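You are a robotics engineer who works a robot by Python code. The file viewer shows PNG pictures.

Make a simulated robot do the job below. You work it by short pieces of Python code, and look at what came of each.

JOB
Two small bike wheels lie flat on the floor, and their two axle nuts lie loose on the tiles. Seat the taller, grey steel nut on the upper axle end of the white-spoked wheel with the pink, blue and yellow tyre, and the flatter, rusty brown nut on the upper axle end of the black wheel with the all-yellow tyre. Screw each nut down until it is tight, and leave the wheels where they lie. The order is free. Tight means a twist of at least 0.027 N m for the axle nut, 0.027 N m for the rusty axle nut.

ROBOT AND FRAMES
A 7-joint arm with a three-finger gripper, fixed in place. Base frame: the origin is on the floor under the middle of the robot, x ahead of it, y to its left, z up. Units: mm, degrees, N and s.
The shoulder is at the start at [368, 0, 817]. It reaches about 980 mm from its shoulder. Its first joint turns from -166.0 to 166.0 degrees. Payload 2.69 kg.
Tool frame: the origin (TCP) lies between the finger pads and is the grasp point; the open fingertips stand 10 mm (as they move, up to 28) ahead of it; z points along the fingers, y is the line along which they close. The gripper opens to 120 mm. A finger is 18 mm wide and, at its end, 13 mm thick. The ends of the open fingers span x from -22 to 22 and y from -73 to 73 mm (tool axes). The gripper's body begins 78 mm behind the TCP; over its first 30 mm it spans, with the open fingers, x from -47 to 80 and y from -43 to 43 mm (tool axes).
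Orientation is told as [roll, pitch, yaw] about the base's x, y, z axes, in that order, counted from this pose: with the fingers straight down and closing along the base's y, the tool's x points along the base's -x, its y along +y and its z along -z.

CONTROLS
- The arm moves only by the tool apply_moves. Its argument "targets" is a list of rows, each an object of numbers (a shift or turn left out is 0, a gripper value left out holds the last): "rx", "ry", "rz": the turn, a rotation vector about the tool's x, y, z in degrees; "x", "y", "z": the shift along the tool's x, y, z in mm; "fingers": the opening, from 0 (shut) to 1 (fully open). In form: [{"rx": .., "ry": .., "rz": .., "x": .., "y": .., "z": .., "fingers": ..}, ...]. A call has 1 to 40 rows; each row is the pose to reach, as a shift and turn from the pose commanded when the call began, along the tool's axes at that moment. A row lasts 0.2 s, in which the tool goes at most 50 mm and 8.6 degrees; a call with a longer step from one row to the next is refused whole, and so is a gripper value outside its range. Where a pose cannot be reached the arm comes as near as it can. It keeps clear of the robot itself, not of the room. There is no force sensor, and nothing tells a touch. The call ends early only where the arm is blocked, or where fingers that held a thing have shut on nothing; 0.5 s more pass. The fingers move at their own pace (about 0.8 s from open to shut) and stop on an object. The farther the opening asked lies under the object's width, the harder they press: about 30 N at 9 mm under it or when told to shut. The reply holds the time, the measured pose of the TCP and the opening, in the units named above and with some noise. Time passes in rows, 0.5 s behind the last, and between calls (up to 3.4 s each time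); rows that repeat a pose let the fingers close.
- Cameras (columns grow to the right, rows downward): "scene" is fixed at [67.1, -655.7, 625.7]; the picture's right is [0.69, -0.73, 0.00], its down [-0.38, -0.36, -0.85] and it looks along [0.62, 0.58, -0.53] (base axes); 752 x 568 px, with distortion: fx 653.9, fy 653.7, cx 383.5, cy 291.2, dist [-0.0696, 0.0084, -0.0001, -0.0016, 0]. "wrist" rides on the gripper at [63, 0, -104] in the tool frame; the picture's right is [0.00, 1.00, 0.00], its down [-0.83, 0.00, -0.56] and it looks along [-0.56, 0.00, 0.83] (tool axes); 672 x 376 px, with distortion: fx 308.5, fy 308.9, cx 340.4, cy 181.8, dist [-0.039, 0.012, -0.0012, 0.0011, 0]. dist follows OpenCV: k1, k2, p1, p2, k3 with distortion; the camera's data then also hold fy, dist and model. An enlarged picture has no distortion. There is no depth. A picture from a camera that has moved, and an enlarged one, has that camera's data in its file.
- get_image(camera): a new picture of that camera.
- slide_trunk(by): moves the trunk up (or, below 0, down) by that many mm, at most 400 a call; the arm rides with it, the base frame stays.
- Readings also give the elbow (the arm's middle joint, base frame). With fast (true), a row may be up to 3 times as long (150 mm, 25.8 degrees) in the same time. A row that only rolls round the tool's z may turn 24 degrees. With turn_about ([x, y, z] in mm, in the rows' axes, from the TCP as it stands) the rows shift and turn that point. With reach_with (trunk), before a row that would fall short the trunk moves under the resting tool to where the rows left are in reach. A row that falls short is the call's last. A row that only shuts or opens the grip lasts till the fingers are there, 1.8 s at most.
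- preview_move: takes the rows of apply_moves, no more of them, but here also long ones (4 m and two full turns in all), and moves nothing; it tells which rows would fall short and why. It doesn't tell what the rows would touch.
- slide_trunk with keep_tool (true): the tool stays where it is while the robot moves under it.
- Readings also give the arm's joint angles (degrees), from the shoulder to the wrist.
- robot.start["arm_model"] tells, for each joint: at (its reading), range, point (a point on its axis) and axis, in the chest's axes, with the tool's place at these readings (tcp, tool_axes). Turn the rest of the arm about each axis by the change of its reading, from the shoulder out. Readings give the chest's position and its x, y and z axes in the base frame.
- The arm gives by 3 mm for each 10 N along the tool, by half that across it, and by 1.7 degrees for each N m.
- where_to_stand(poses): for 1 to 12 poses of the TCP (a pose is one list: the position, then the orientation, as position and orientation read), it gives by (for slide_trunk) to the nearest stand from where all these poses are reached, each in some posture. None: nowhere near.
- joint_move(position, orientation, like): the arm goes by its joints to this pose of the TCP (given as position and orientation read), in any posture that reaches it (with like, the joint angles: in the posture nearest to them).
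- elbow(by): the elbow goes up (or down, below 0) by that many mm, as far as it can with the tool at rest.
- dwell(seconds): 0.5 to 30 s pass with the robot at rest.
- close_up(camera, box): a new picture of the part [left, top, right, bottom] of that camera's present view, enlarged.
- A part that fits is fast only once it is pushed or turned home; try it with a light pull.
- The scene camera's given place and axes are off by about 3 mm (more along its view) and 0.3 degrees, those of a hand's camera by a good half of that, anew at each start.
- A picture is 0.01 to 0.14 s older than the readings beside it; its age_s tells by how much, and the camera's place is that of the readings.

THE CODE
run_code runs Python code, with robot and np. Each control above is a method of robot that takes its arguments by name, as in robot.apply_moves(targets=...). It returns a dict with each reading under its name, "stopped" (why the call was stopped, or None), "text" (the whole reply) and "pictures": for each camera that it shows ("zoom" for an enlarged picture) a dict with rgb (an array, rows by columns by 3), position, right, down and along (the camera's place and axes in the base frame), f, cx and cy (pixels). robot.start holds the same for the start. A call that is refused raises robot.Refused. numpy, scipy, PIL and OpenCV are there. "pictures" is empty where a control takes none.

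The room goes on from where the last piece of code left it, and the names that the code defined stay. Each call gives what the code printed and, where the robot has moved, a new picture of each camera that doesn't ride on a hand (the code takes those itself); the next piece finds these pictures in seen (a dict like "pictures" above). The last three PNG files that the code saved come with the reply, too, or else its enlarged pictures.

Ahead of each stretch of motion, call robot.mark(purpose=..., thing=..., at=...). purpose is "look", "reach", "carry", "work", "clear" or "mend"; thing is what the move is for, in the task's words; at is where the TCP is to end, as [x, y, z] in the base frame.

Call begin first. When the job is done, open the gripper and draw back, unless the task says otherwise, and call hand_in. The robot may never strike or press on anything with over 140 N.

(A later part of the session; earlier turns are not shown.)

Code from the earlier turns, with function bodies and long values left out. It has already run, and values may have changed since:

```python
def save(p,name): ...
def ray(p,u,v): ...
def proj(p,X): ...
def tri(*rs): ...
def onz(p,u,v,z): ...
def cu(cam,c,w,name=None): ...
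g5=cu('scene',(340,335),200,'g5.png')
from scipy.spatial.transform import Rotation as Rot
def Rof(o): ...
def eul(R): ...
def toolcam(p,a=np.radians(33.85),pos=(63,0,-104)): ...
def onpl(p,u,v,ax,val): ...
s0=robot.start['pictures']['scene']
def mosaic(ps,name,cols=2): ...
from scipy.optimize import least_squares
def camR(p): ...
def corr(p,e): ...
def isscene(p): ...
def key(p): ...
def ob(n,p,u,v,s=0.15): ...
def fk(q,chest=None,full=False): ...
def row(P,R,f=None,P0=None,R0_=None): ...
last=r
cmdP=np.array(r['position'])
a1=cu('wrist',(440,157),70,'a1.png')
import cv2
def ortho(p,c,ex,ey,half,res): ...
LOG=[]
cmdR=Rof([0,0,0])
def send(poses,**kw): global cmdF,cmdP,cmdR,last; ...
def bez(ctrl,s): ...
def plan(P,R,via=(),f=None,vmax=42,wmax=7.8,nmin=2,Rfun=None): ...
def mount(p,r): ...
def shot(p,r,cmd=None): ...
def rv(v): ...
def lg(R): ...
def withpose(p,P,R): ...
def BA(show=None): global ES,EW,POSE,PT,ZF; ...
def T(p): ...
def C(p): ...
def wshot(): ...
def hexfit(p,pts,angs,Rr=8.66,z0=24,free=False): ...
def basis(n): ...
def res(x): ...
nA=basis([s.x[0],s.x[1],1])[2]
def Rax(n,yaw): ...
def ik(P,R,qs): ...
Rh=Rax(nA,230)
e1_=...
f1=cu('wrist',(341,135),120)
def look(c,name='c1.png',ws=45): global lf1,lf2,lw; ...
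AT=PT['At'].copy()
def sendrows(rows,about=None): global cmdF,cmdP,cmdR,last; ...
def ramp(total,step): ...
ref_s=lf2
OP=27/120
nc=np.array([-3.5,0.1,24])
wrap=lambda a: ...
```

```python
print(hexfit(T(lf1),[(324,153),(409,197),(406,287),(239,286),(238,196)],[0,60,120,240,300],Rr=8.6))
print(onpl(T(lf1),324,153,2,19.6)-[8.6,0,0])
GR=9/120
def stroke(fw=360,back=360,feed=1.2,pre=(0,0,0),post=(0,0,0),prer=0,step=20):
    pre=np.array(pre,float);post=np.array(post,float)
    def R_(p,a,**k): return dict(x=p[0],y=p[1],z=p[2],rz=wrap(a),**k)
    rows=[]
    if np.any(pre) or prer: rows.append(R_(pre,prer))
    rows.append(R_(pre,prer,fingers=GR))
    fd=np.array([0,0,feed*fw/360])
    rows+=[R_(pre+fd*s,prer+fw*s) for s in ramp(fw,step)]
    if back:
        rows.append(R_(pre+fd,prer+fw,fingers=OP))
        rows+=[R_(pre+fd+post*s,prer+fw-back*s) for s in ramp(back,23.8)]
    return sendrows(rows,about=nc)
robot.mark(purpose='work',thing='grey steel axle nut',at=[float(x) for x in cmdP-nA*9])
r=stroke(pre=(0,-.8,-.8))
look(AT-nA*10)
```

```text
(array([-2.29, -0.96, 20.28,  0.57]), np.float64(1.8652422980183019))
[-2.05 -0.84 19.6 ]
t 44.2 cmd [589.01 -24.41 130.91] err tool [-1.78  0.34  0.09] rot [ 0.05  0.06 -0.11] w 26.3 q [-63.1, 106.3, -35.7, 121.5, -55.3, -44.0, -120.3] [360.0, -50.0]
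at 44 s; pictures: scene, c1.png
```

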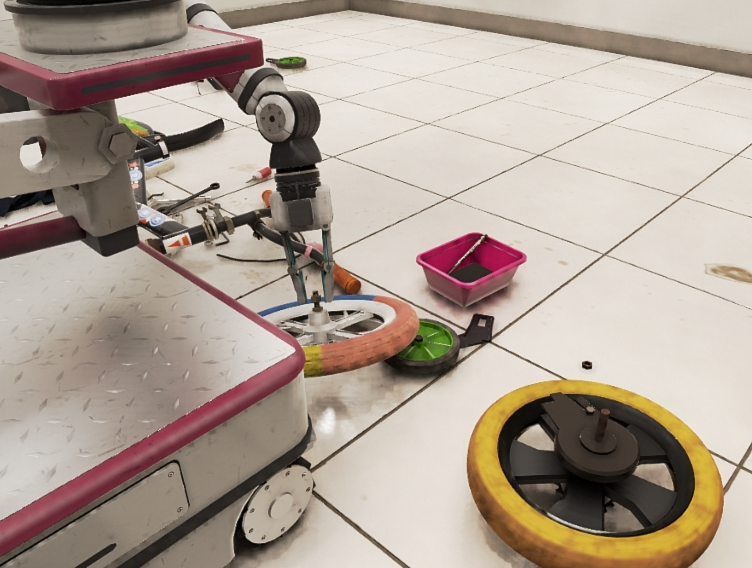

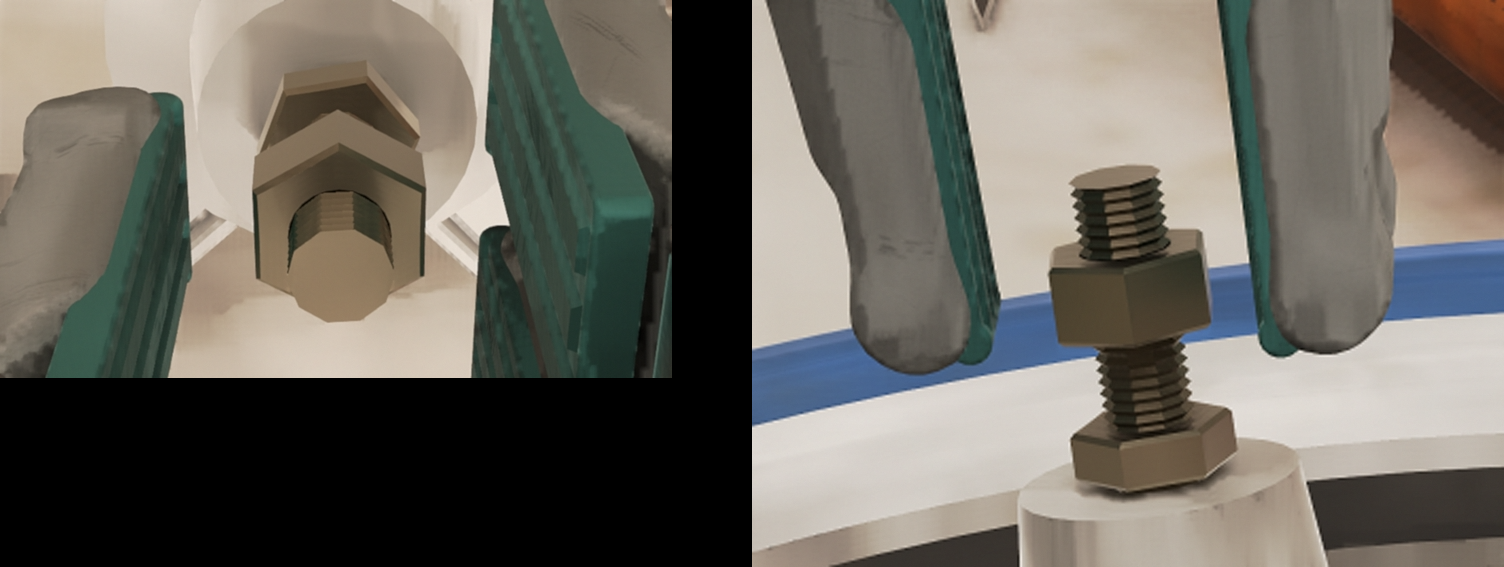

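```python
g5b=cu('scene',(340,335),200)
mosaic([g5,g5b],'c1.png')
def match(a,b,uv,h=14,sr=40):
    u,v=int(round(uv[0])),int(round(uv[1]));A=a['rgb'][v-h:v+h+1,u-h:u+h+1]
    u0,v0=max(u-h-sr,0),max(v-h-sr,0);B=b['rgb'][v0:v+h+sr+1,u0:u+h+sr+1]
    m=cv2.matchTemplate(B,A,cv2.TM_CCOEFF_NORMED);_,sc,_,(x,y)=cv2.minMaxLoc(m);dx=dy=0
    if 0<x<m.shape[1]-1: dx=(m[y,x-1]-m[y,x+1])/(2*(m[y,x-1]-2*m[y,x]+m[y,x+1]))
    if 0<y<m.shape[0]-1: dy=(m[y-1,x]-m[y+1,x])/(2*(m[y-1,x]-2*m[y,x]+m[y+1,x]))
    return np.array([u0+x+dx+h+uv[0]-u,v0+y+dy+h+uv[1]-v]),sc
def onplane(p,uv,P,n):
    o,d=ray(p,*uv);return o+d*((P-o)@n)/(d@n)
WF=[((283,119),0),((292,187),27),((161,236),58),((458,197),58),((503,147),48),((308,335),49),((396,198),68)]
WX=np.array([onplane(C(g5),uv,AT-nA*h,nA) for uv,h in WF]);WX[0]=AT;WX[1]=AT-nA*27
def wheelA():
    p=cu('scene',(340,335),200);ms=[match(g5,p,uv) for uv,_ in WF]
    d=np.array([m[0]-np.array(uv) for m,(uv,_) in zip(ms,WF)]);c=AT-nA*64;cp=C(g5);u0=proj(cp,WX)
    def res(x):
        low=rv(x[3:])@(-nA*64)+x[:3]+nA*64
        return np.r_[(proj(cp,(WX-c)@rv(x[3:]).T+c+x[:3])-u0-d).ravel(),low[2]*3]
    s=least_squares(res,np.zeros(6),loss='soft_l1');x=s.x
    print('wheel shift',x[:3],'spin(ccw)',round(x[3:]@nA,1),'axis',np.round(rv(x[3:])@nA,3).tolist(),'tip',rv(x[3:])@(nA*64)+x[:3]-nA*64,'res',round(np.abs(s.fun).max(),1),'minscore',round(min(m[1] for m in ms),2))
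    return x
wheelA()
print(hexfit(T(lf1),[(338,143),(425,186),(424,276),(256,279),(253,188)],[0,60,120,240,300],Rr=8.6))
```

```text
wheel shift [ 0.91  0.83 -0.01] spin(ccw) -0.3 axis [0.133, 0.29, 0.948] tip [1.04 0.73 0.  ] res 0.3 minscore 0.77
(array([-1.29,  0.47, 20.1 , -0.87]), np.float64(1.7212524566939464))
at 44 s; pictures: c1.png
```

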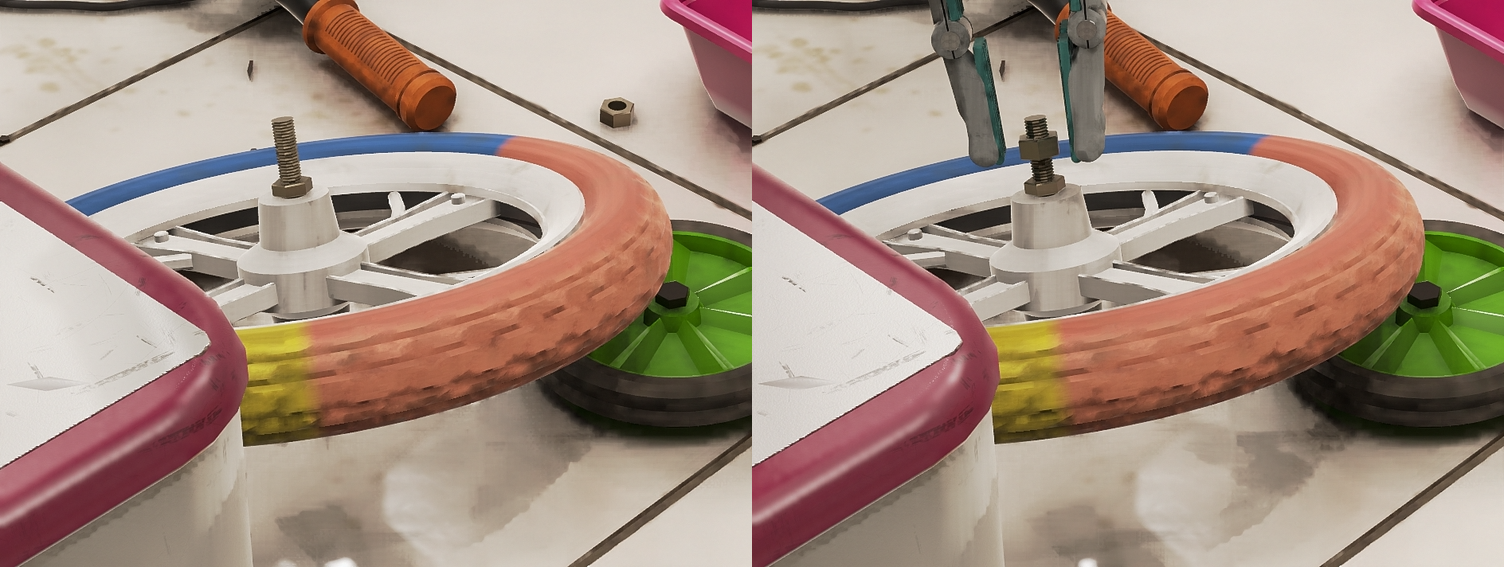

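```python
errs=np.array([np.array(l[2]['position'])-l[0] for l in LOG]);print(errs,errs[3:].mean(0))
def offA(x):
    n=rv(x[3:])@nA;tip=AT-nA*64+n*64+x[:3]
    bias=np.array([np.array(l[2]['position'])-l[0] for l in LOG[3:]]).mean(0)
    o=cmdR.T@(tip-bias-cmdP);d=cmdR.T@n;o=o+d*(24-o[2])/d[2]
    return (o-nc)[:2]
x=wheelA();o=offA(x);print('offset',o)
o=np.clip(o,-1,1)
r=stroke(pre=(o[0],o[1],-.8),feed=1.0,prer=-.5)
look(AT-nA*10);x=wheelA();print(offA(x))
```

```text
[[-0.8  -0.9  -1.3 ]
 [ 0.   -2.    0.8 ]
 [ 0.75 -1.53 -0.1 ]
 [-0.78 -0.37  0.12]
 [ 0.1  -0.34  3.03]
 [-0.06  0.46  1.51]
 [ 1.   -1.53 -0.68]
 [ 1.09 -1.35  2.46]
 [ 0.83  0.28  1.56]
 [ 0.51  1.98  5.81]
 [ 0.7   0.66  3.18]
 [ 0.53 -1.98  1.43]
 [-0.91 -1.49  0.49]] [ 0.3  -0.37  1.89]
wheel shift [ 0.91  0.83 -0.01] spin(ccw) -0.3 axis [0.133, 0.29, 0.948] tip [1.04 0.73 0.  ] res 0.3 minscore 0.77
offset [1.48 0.9 ]
t 52.8 cmd [590.28 -24.34 130.5 ] err tool [-0.83 -0.09 -0.9 ] rot [ 0.04 -0.27 -0.31] w 26.3 q [-63.3, 106.5, -35.6, 120.9, -56.0, -43.6, -120.1] [360.0, -50.0] 
wheel shift [ 1.47  1.26 -0.02] spin(ccw) -0.9 axis [0.136, 0.289, 0.948] tip [ 1.79  1.06 -0.  ] res 1.0 minscore 0.75
[1.21 0.38]
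at 53 s; pictures: scene, c1.png
```

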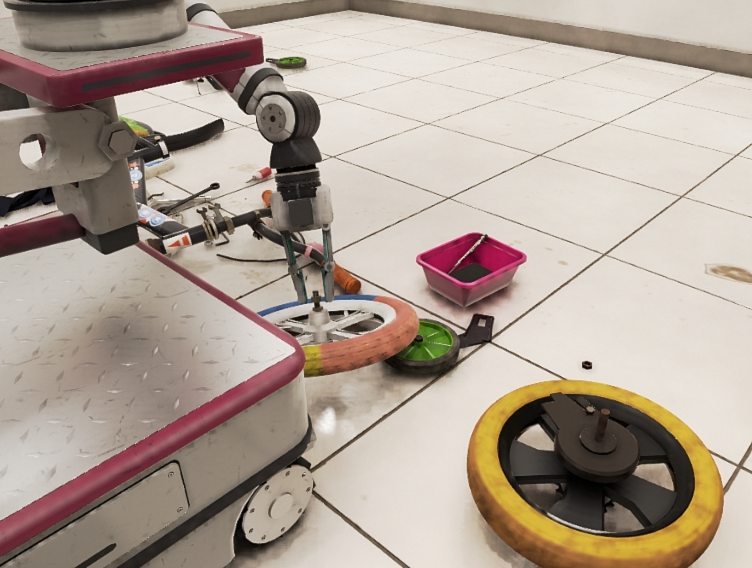

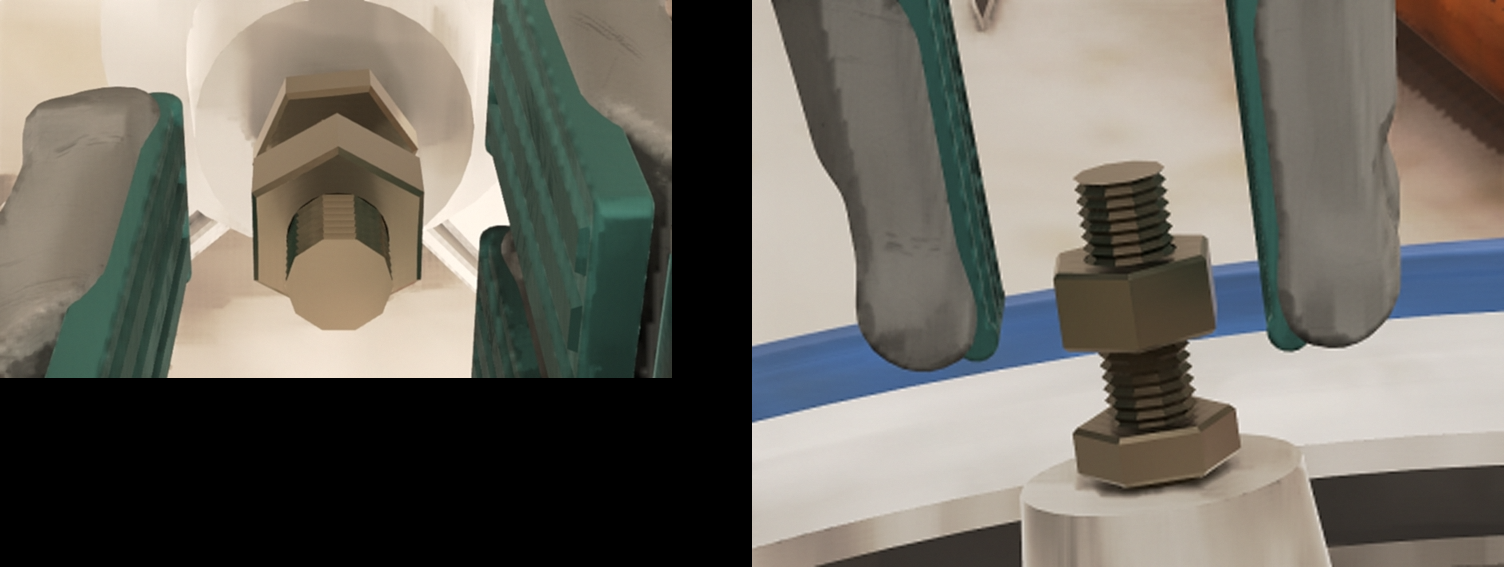

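```python
GR=12.2/120
r=stroke(feed=1.0,step=23.8,post=(.5,0,0))
look(AT-nA*10);x=wheelA();print(offA(x))
```

```text
t 61.0 cmd [590.47 -24.28 129.4 ] err tool [-0.52  0.7  -1.03] rot [-0.03  0.12 -0.18] w 26.9 q [-63.1, 106.5, -35.5, 120.8, -55.6, -43.5, -120.3] [360.0, -50.0] 
wheel shift [-1.91  2.83 -0.06] spin(ccw) -3.5 axis [0.148, 0.284, 0.947] tip [-0.85  2.33 -0.06] res 2.9 minscore 0.84
[-0.14 -2.6 ]
at 61 s; pictures: scene, c1.png
```

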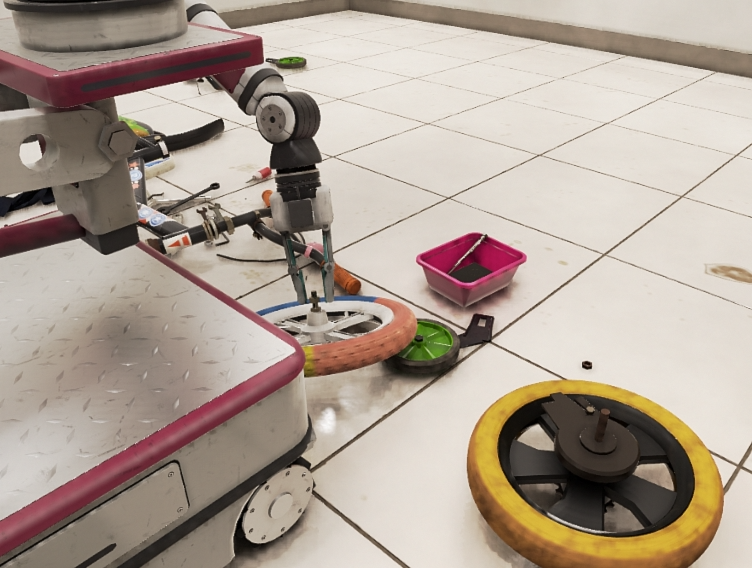

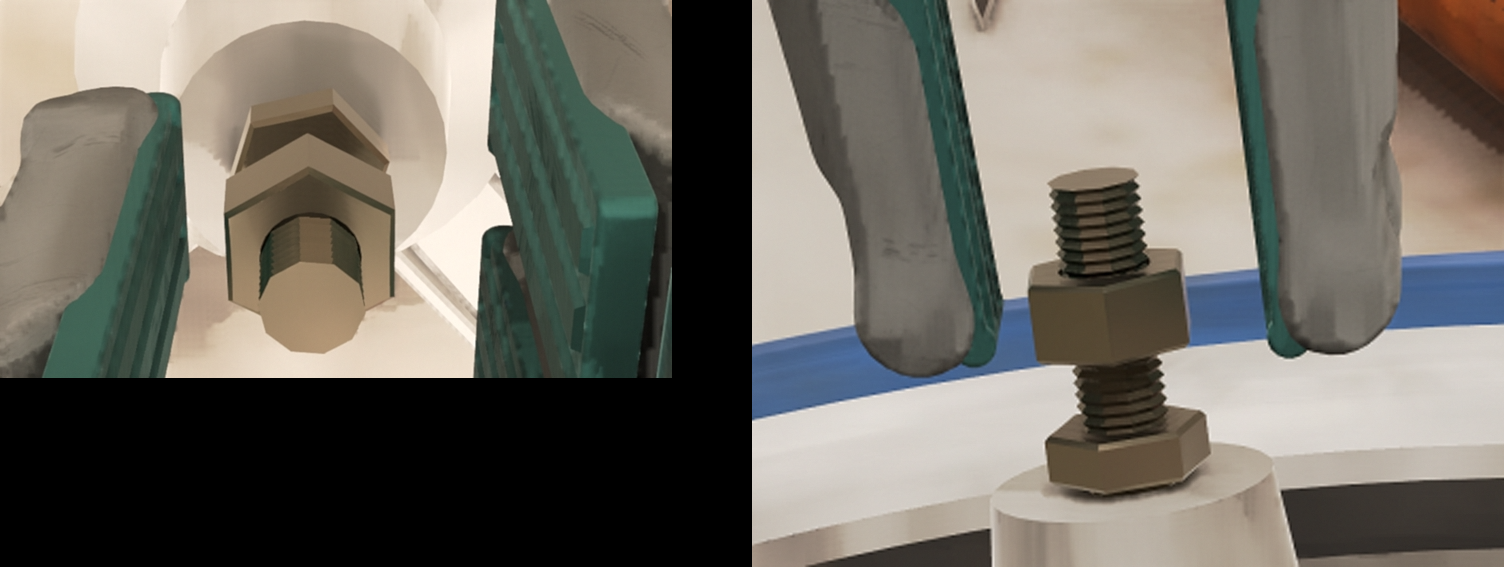

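```python
def ramp2(total,step):
    n=int(np.ceil(abs(total)/step))+2
    w=np.ones(n)
    if n>=4: w[0]=w[-1]=1/3;w[1]=w[-2]=2/3
    return np.cumsum(w)/w.sum()
def stroke(fw=360,back=360,feed=1.0,pre=(0,0,0),post=(0,0,0),mid=(0,0,0),prer=0,step=20):
    pre=np.array(pre,float);post=np.array(post,float)
    def R_(p,a,**k): return dict(x=p[0],y=p[1],z=p[2],rz=wrap(a),**k)
    rows=[]
    if np.any(pre) or prer: rows.append(R_(pre,prer))
    rows.append(R_(pre,prer,fingers=GR))
    fd=np.array([0,0,feed*fw/360])+mid
    rows+=[R_(pre+fd*s,prer+fw*s) for s in ramp2(fw,step)]
    if back:
        rows.append(R_(pre+fd,prer+fw,fingers=OP))
        rows+=[R_(pre+fd+post*s,prer+fw-back*s) for s in ramp(back,23.8)]
    return sendrows(rows,about=nc)
r=stroke(pre=(0,-2.2,0),prer=-1)
look(AT-nA*10);x=wheelA();print(offA(x))
```

```text
t 70.1 cmd [588.63 -23.11 128.24] err tool [-1.1   0.89 -0.57] rot [ 0.03  0.02 -0.24] w 26.9 q [-64.0, 107.2, -35.7, 120.7, -55.3, -44.4, -120.7] [360.0, -50.0] 
wheel shift [-4.25  4.9  -0.06] spin(ccw) -3.7 axis [0.153, 0.281, 0.947] tip [-2.84  4.21 -0.06] res 2.7 minscore 0.81
[-0.03 -3.25]
at 70 s; pictures: scene, c1.png
```

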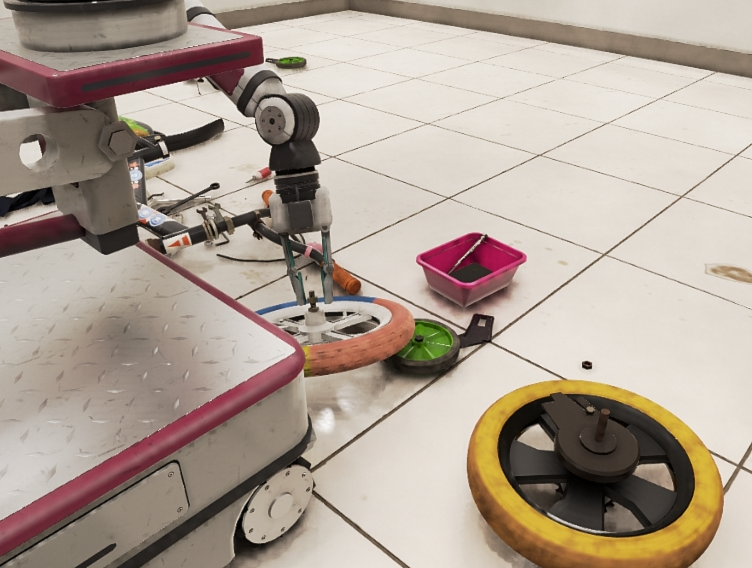

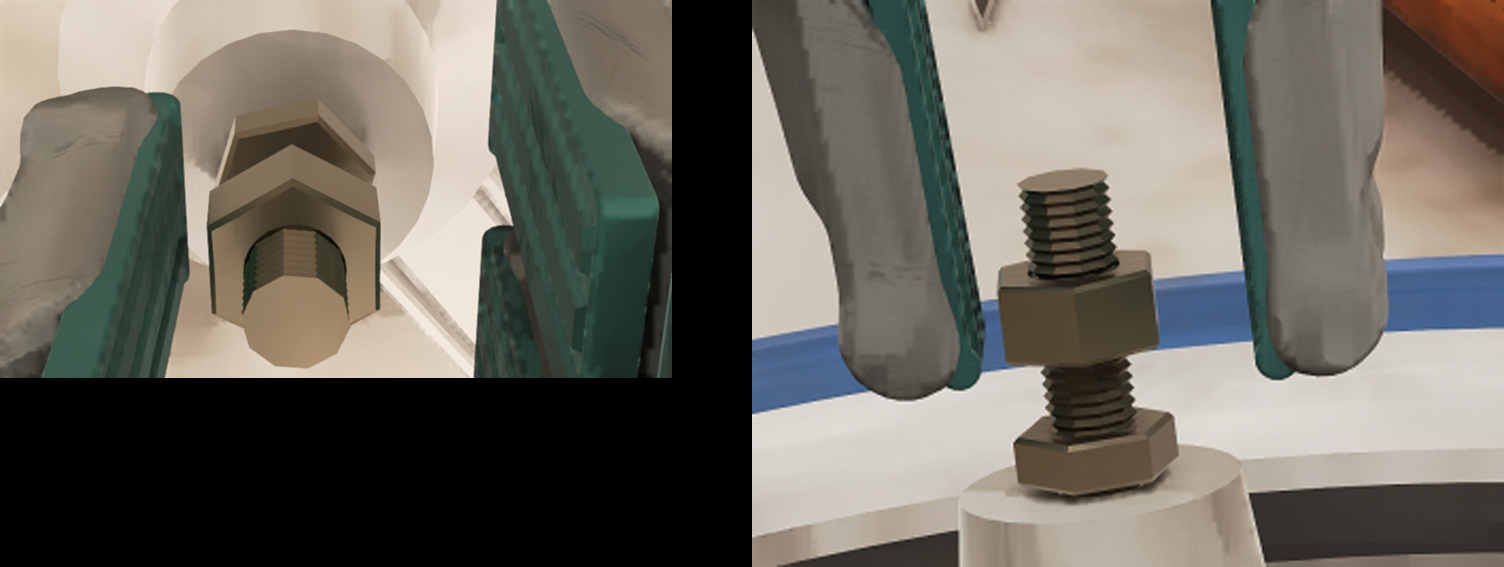

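```python
A4w,A4s=lf1,lf2
k1=cu('wrist',(333,150),90);k2=cu('scene',proj(C(s0),AT-nA*14+[-3,4,0])[0],40)
hx,_=hexfit(T(lf1),[(292,179),(380,221),(381,311),(212,315),(207,225)],[0,60,120,240,300],Rr=8.6);print(hx,_)
ctop=onpl(T(lf1),296,322,2,hx[2]-9.3);print(ctop)
ims=[ortho(T(e1_),onpl(T(e1_),316.7,105,2,59.5),[0,1,0],[1,0,0],6,35),ortho(T(k1),ctop,[0,1,0],[1,0,0],6,35),
     ortho(C(a1),AT,Rh[:,1],Rh[:,0],6,35),
     ortho(T(f1),[-4.9,.5,57.8],[0,1,0],[1,0,0],12,17.5),ortho(T(k1),[hx[0],hx[1],hx[2]+16.2],[0,1,0],[1,0,0],12,17.5),ortho(T(k1),hx[:3],[0,1,0],[1,0,0],12,17.5)]
mosaic(ims,'o1.png',3);mosaic([ref_s,k2],'o2.png');save(lw,'w.png')
```

```text
[-3.38 -3.37 17.48 -1.24] 1.7556804244572106
[-3.17 -3.11  8.18]
at 70 s; pictures: o1.png, o2.png, w.png
```

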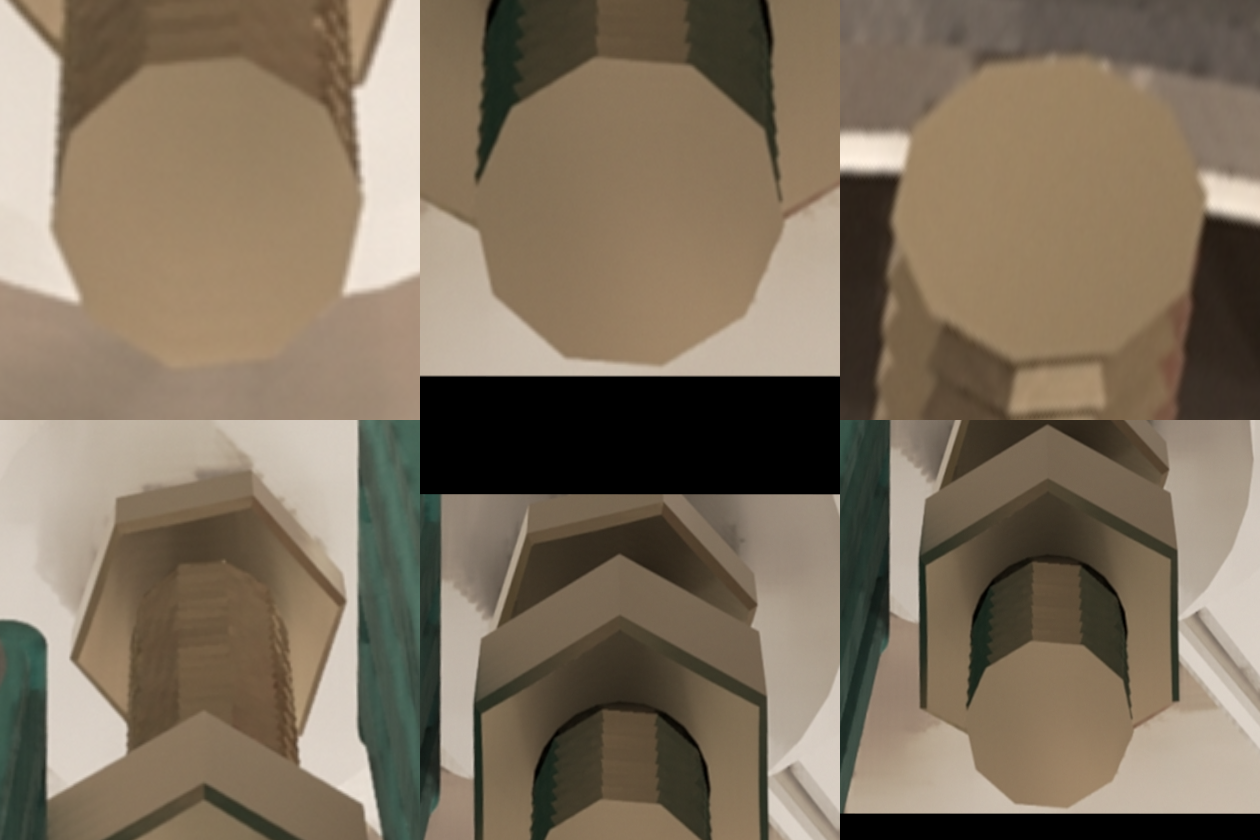

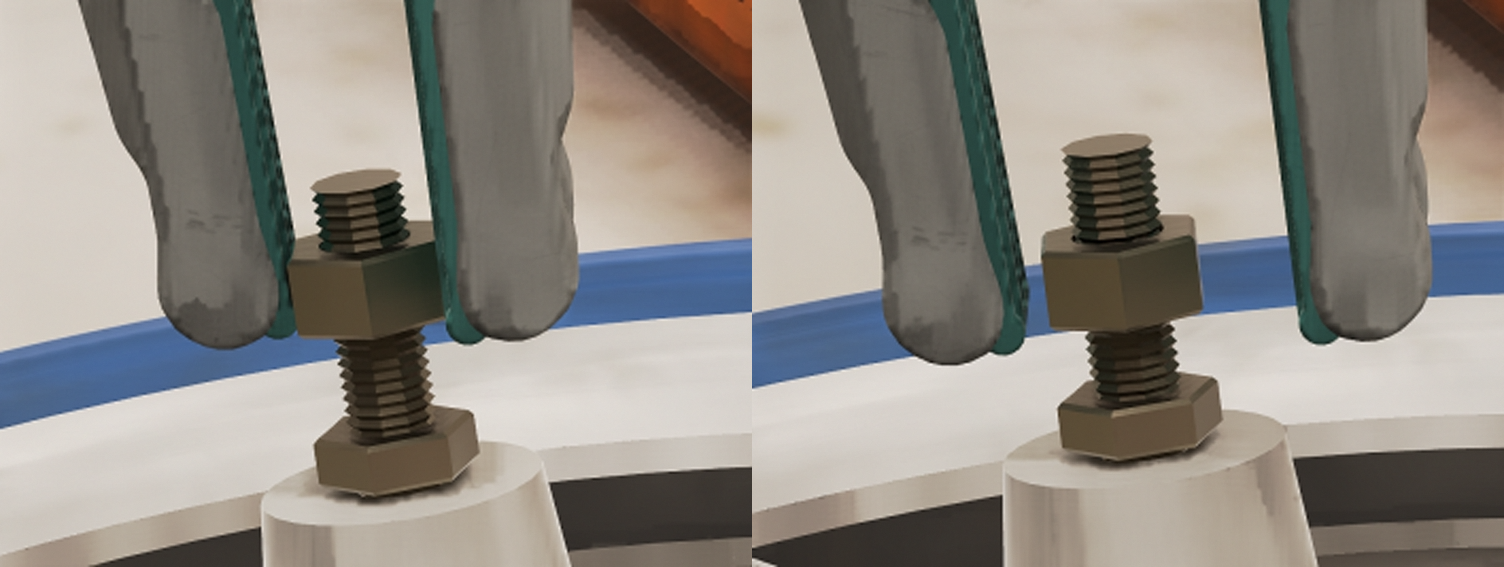

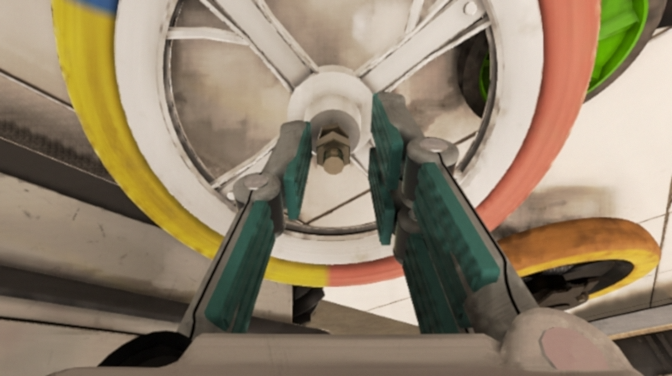

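```python
robot.mark(purpose='work',thing='grey steel axle nut',at=[float(x) for x in cmdP-nA*3])
rows=[dict(y=-3.2,rz=-1),dict(y=-3.2,rz=-1,fingers=0),dict(y=-3.2,z=3.2,rz=-1)]
rows+=[dict(y=-3.2+4*s,z=3.2,rz=-1+180*s) for s in ramp2(180,15)]
r=sendrows(rows,about=nc)
look(AT-nA*10);x=wheelA();print(offA(x))
```

```text
t 74.0 cmd [584.63 -29.72 127.45] err tool [ 3.38  0.37 -1.83] rot [-0.26 -0.09 -0.09] w 15.5 q [-24.6, 90.3, -11.2, 121.6, 3.7, -17.9, -30.6] [320.0, -220.0] 
wheel shift [-3.72  4.31  0.02] spin(ccw) -3.8 axis [0.179, 0.261, 0.949] tip [-0.69  2.36  0.09] res 2.7 minscore 0.75
[-0.13  1.76]
at 74 s; pictures: scene, c1.png
```

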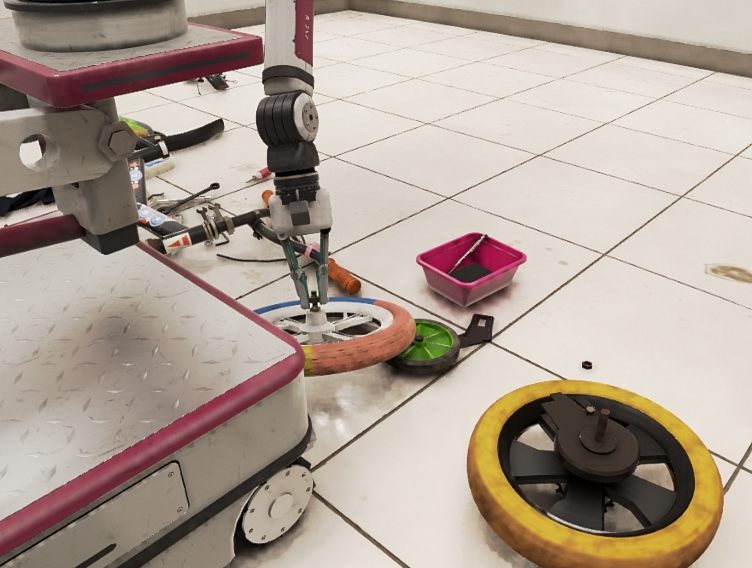

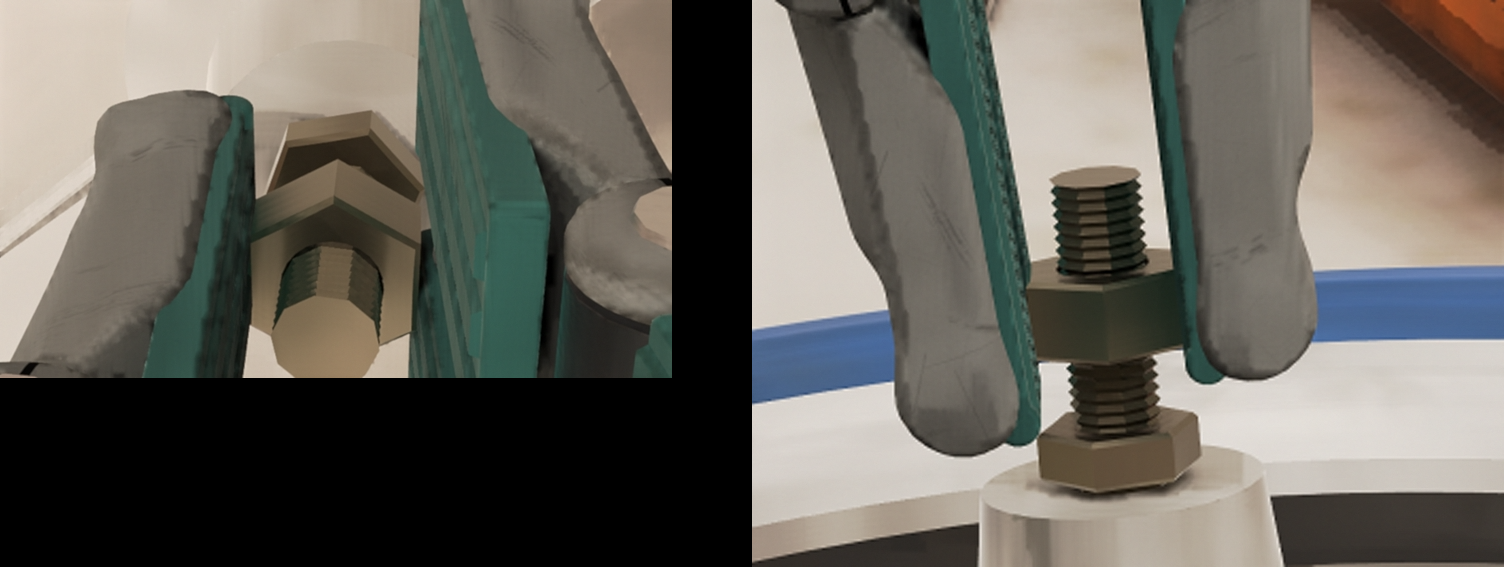

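```python
rows=[dict(y=1.5*s,z=min(1.5,6*s),rz=59*s) for s in ramp(59,20)]
rows+=[dict(rows[-1],fingers=OP)]
r=sendrows(rows,about=[-4.5,0,24])
look(AT-nA*10);x=wheelA();print(offA(x))
k3=cu('wrist',(340,100),330,'c2.png')
```

```text
Traceback (most recent call last):
  File "code44", line 3, in <module>
    r=sendrows(rows,about=[-4.5,0,24])
  File "code29", line 5, in sendrows
    r=robot.apply_moves(targets=rows,**kw);last=r
Refused: row 2 steps farther than a row can; nothing moved
at 74 s; pictures: scene
```

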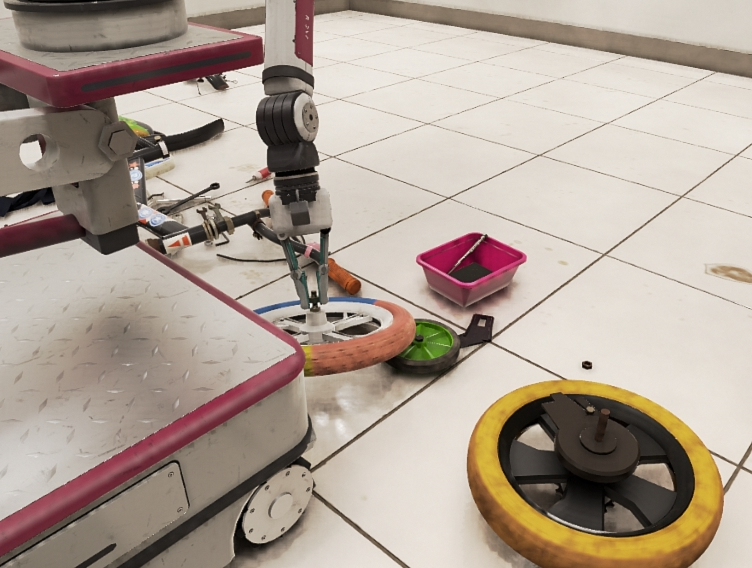

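```python
rows=[dict(z=1.5,rz=4)]+[dict(y=1.0*s,z=1.5,rz=4+55*s) for s in ramp(55,14)]
r=sendrows(rows,about=[-4.5,0,24])
look(AT-nA*10);x=wheelA();print(offA(x))
k3=cu('wrist',(340,100),330,'c2.png')
```

```text
t 75.7 cmd [582.   -25.55 124.95] err tool [ 2.25 -1.21 -2.83] rot [0.16 0.31 0.22] w 15.5 q [-15.6, 89.2, -4.0, 121.4, 30.3, -21.0, -3.8] [260.0, -280.0] 
wheel shift [-4.37  4.21 -0.  ] spin(ccw) -3.6 axis [0.178, 0.26, 0.949] tip [-1.36  2.2   0.09] res 46.4 minscore 0.57
[ 0.73 -0.58]
at 76 s; pictures: scene, c1.png, c2.png
```

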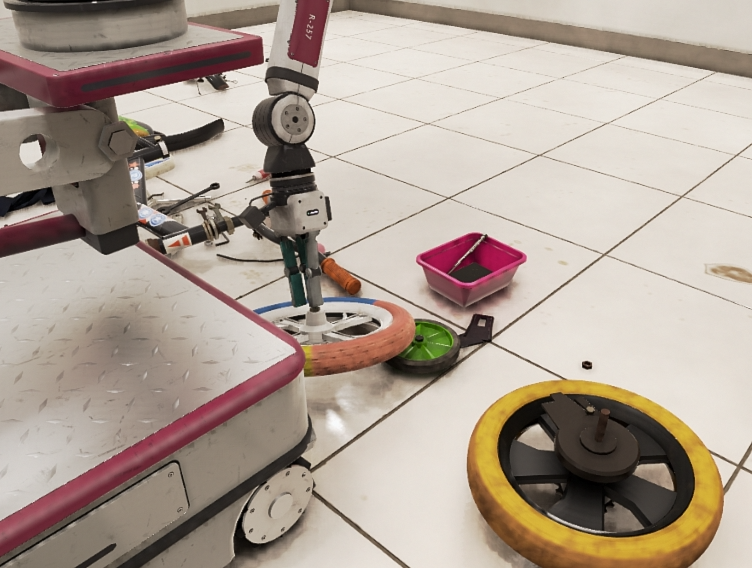

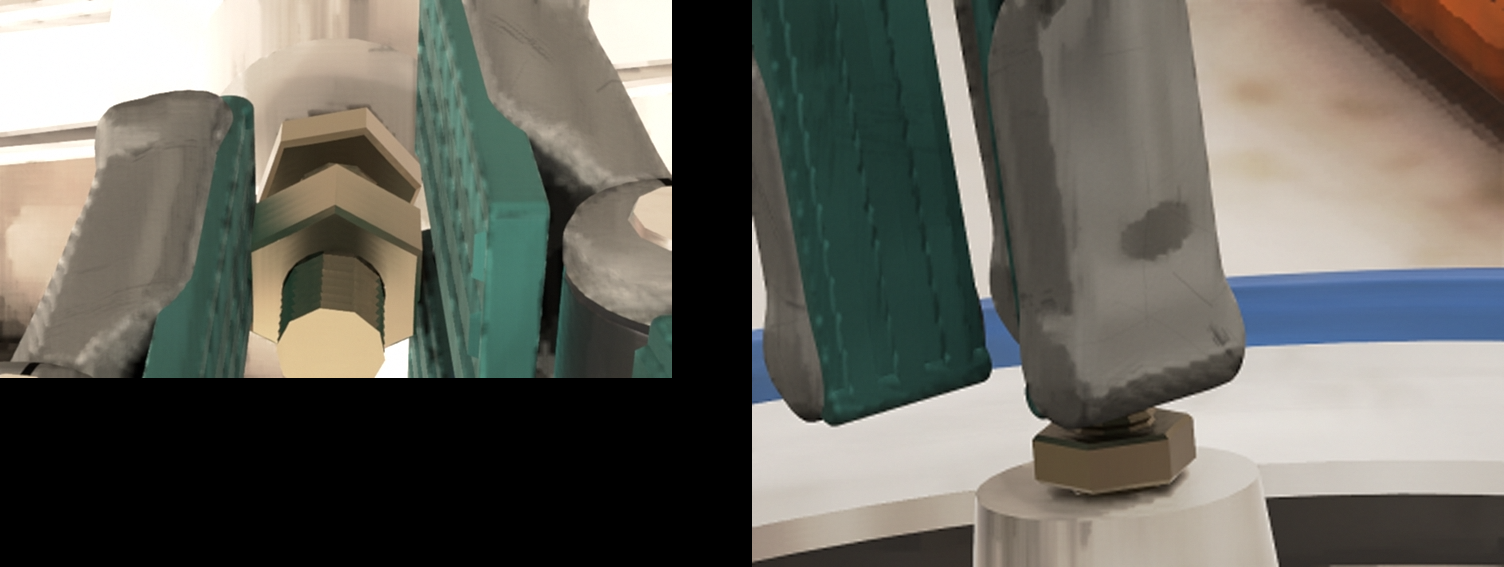

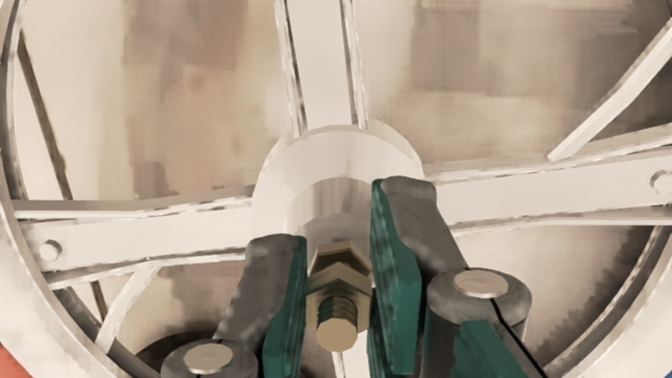

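```python
hx,_=hexfit(T(lf1),[(335,205),(421,249),(413,334),(252,331),(251,247)],[0,60,120,240,300],Rr=8.6);print(hx,_)
jx,_=hexfit(T(lf1),[(367,126),(422,182),(259,201),(280,140)],[30,90,270,330],Rr=8.0,z0=32);print(jx,_)
n_=rv(x[3:])@nA;print(cmdR.T@-n_, cmdR.T@-np.array([.153,.281,.947]),cmdR.T@(AT+[-1.36,2.2,.09]-last['position']))
print(onpl(T(lf1),335,205,0,hx[0]+8.6))
# fingertip in scene
P_=np.array(last['position']);R_=Rof(last['orientation'])
for q,xx in [((833-752,426),21.7),((991-752,378),4.2)]:
    o,d=ray(C(lf2),*q);o=R_.T@(o-P_);d=R_.T@d;print(o+d*(7.3-o[1])/d[1])
```

```text
[-7.51  0.   20.85  1.14] 1.6620586492738312
[-6.33  0.37 37.82 -9.53] 5.729369849210002
[0.05 0.02 1.  ] [0.02 0.01 1.  ] [-5.78 -0.75  7.29]
[ 1.09  0.09 20.8 ]
[21.64  7.3  26.23]
[ 3.7   7.3  26.09]
at 76 s; pictures: none, as the robot has not moved
```

```python
M=P_+R_@[-5.1,0.1,25.1]
Rt=Rax(n_,-9.5-3)@rv([12,0,0]);print(Rt.T@-n_,lg(cmdR.T@Rt))
Pt=M-Rt@[0.8,0.5,20.5]-[0.3,-0.3,1.2]
robot.mark(purpose='work',thing='grey steel axle nut',at=[float(v) for v in Pt])
Rm=cmdR@rv(lg(cmdR.T@Rt)/2);Pm=M-Rm@((cmdR.T@(M-cmdP)+Rt.T@(M-Pt))/2)
r=send([(cmdP,cmdR,OP),(Pm,Rm,None),(Pt,Rt,None)])
look(AT-nA*16);x=wheelA()
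k3=cu('wrist',(340,155),150,'c2.png')
```

```text
[0.   0.21 0.98] [10.7   3.33  3.15]
t 77.1 cmd [586.37 -24.72 120.69] [-29.15   6.77 -13.52] | meas [586.7, -25.7, 122.0] [-29.1, 6.8, -13.4] w 27.0 q [-34.8, 93.1, -13.8, 113.9, 45.8, -2.2, -1.3]  
wheel shift [-4.61  3.57  0.14] spin(ccw) 0.7 axis [0.091, 0.294, 0.952] tip [-7.22  3.7   0.41] res 48.3 minscore 0.6
at 77 s; pictures: scene, c1.png, c2.png
```

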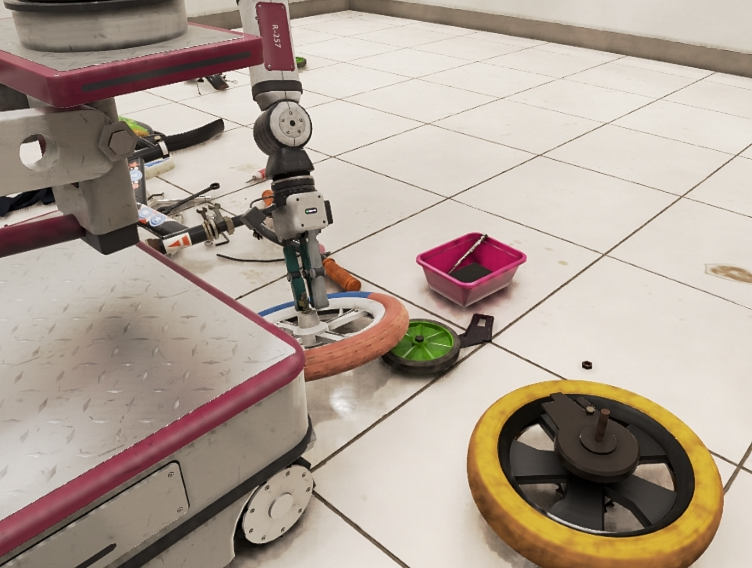

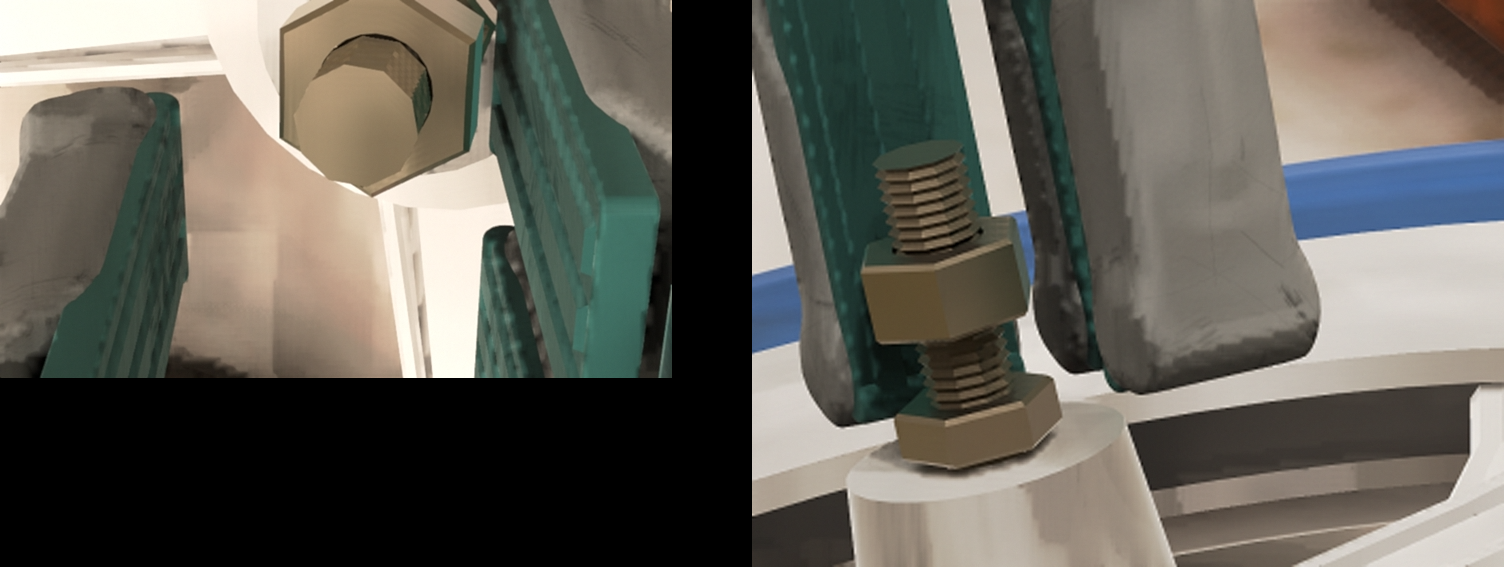

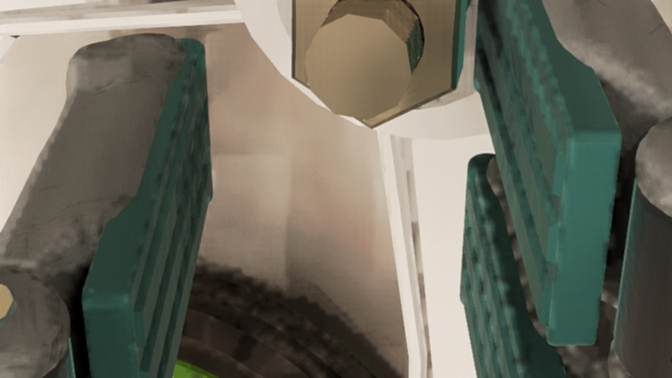

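```python
look(AT-nA*16,ws=70);x=wheelA()
k3=cu('wrist',(340,120),200);k4=cu('scene',(340,335),200);mosaic([g5,k4,k3,lw],'c2.png')
```

```text
wheel shift [-4.61  3.58  0.14] spin(ccw) 0.7 axis [0.09, 0.294, 0.952] tip [-7.23  3.71  0.41] res 48.3 minscore 0.6
at 77 s; pictures: c1.png, c2.png
```

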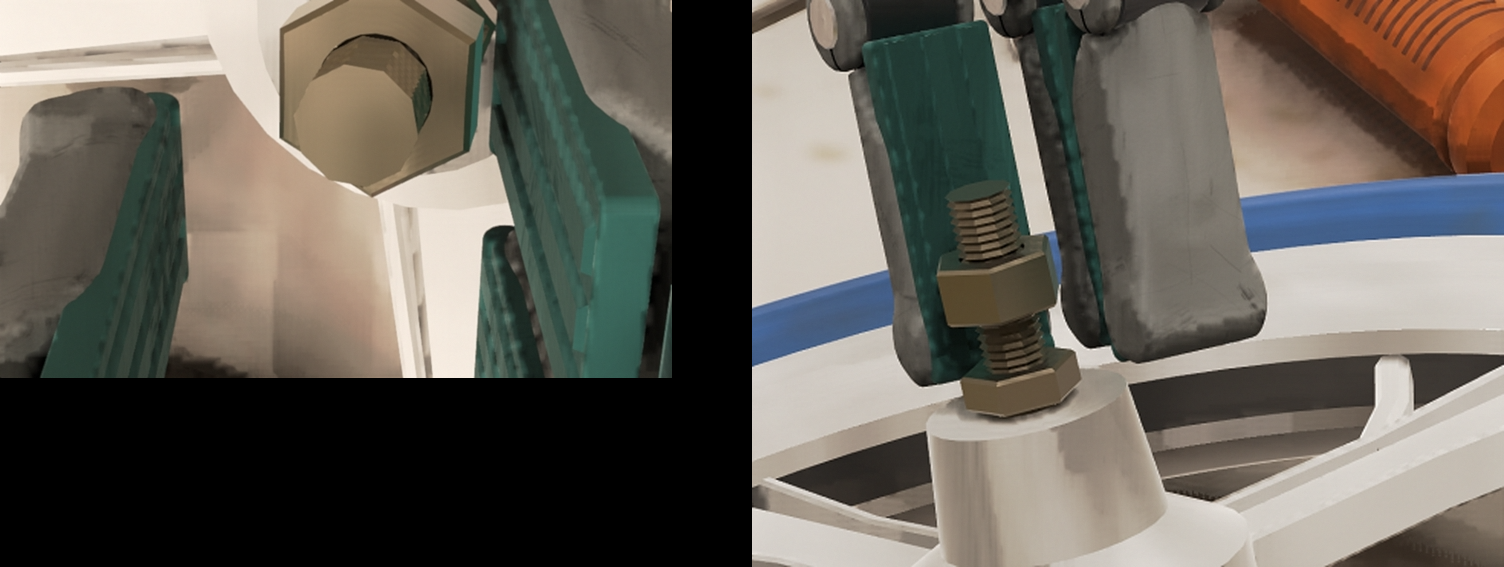

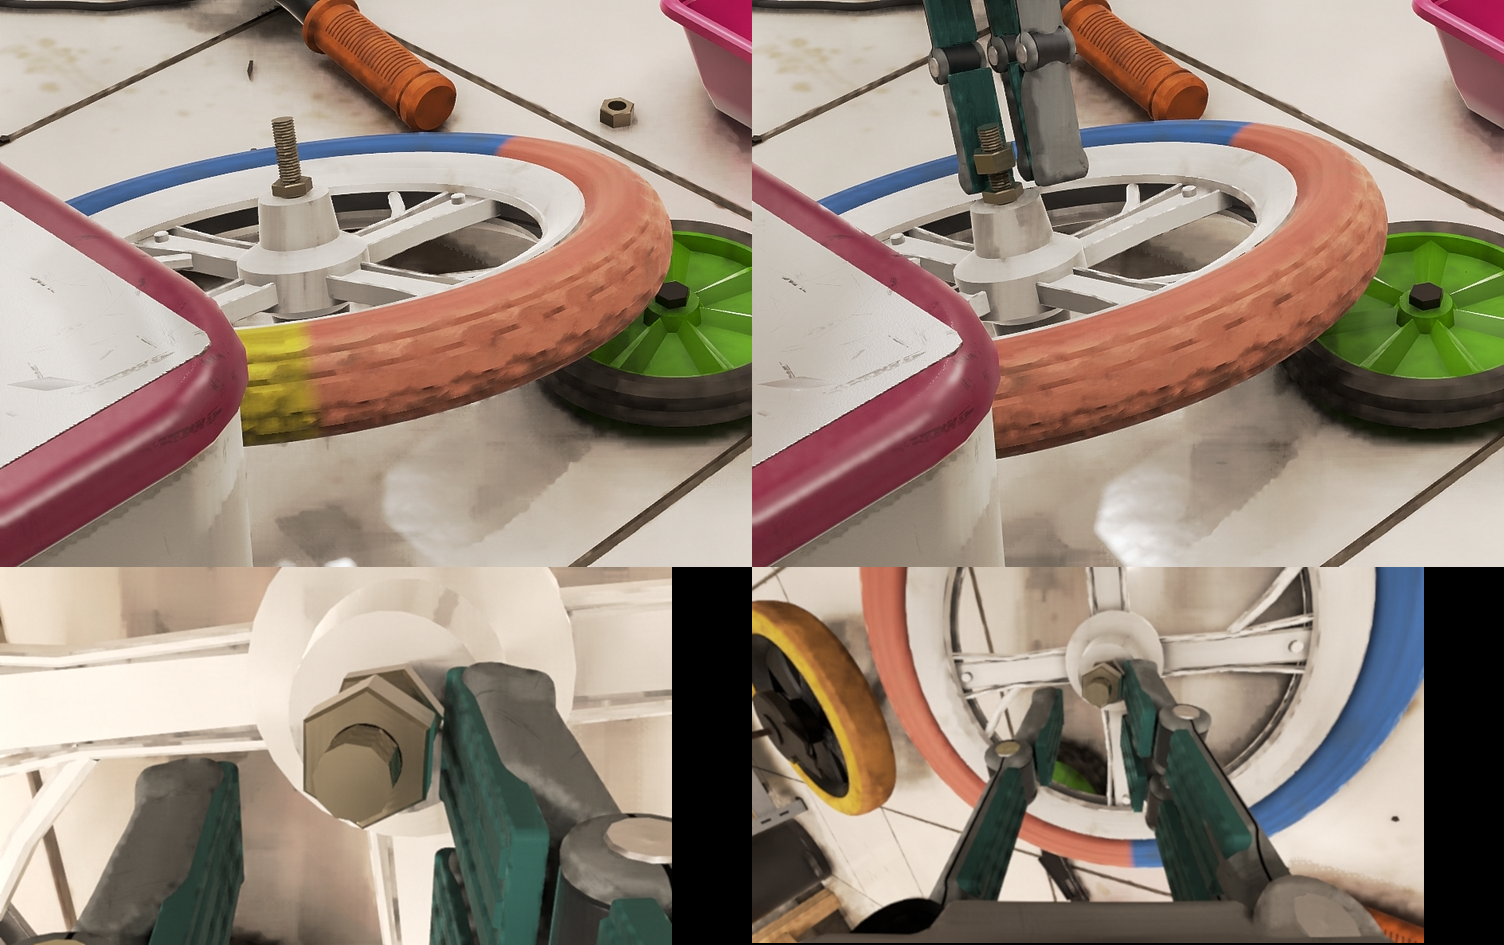

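```python
cw=lambda p:C(p)
tip=tri(ray(C(lf1),356,125),ray(C(lf2),979-752,193));print(tip,tip[0]-AT)
m1=cu('wrist',(543,80),45);m2=cu('wrist',(213,113),45);m3=cu('wrist',(350,115),90);m4=cu('scene',(311,305),45);mosaic([m1,m2,m3,m4],'c1.png')
sy=tri(ray(C(lw),543,80),ray(C(k4),893-752,237));sx=tri(ray(C(lw),213,113),ray(C(k4),1188-752,188));print(sy,sx,WX[2],WX[3])
A_=np.array([AT,onplane(C(g5),(161,234.5),AT-nA*58.1,nA),onplane(C(g5),(458,195),AT-nA*58.1,nA)])
e1,e2,_=basis(nA);A_[1]=AT-nA*58.1+88.86*(np.cos(np.radians(91.25))*e1+np.sin(np.radians(91.25))*e2);A_[2]=AT-nA*58.1+88.86*(np.cos(np.radians(1.25))*e1+np.sin(np.radians(1.25))*e2)
B_=np.array([tip[0],sy[0],sx[0]])
Rw,_=Rot.align_vectors(B_-B_.mean(0),A_-A_.mean(0));print(_);n2_=Rw.apply(nA);print(np.round(n2_,3).tolist(),'spin',Rw.as_rotvec(degrees=True)@nA,'centre',tip[0]-n2_*64-(AT-nA*64),'low',tip[0]-n2_*126-(AT-nA*126),AT-nA*126)
Rq=Rax(n2_,230)
mosaic([ortho(C(m3),tip[0],Rq[:,1],Rq[:,0],7,30),ortho(C(m3),tip[0]-n2_*9.2,Rq[:,1],Rq[:,0],12,17.5),ortho(C(m3),tip[0]-n2_*25.5,Rq[:,1],Rq[:,0],12,17.5)],'o1.png',3)
R_=Rof(last['orientation']);print('tool',R_.T@(tip[0]-last['position']),R_.T@-n2_)
```

```text
(array([570.48, -22.03, 120.41]), [0.03, 0.03]) [-15.51   9.44  -0.52]
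(array([568.57,  43.73,  38.51]), [1.04, 1.04]) (array([ 574.95, -110.67,  118.58]), [15.54, 15.54]) [571.73  35.67  41.  ] [664.42 -48.3   54.02]
49.433767336474745
[0.708, 0.325, 0.627] spin -48.32420956276006 centre [-52.44   7.34  20.  ] low [-88.22   5.31  39.88] [569.44 -68.24   1.56]
tool [16.33  1.56  3.19] [ 0.54 -0.08  0.84]
at 77 s; pictures: c1.png, o1.png
```

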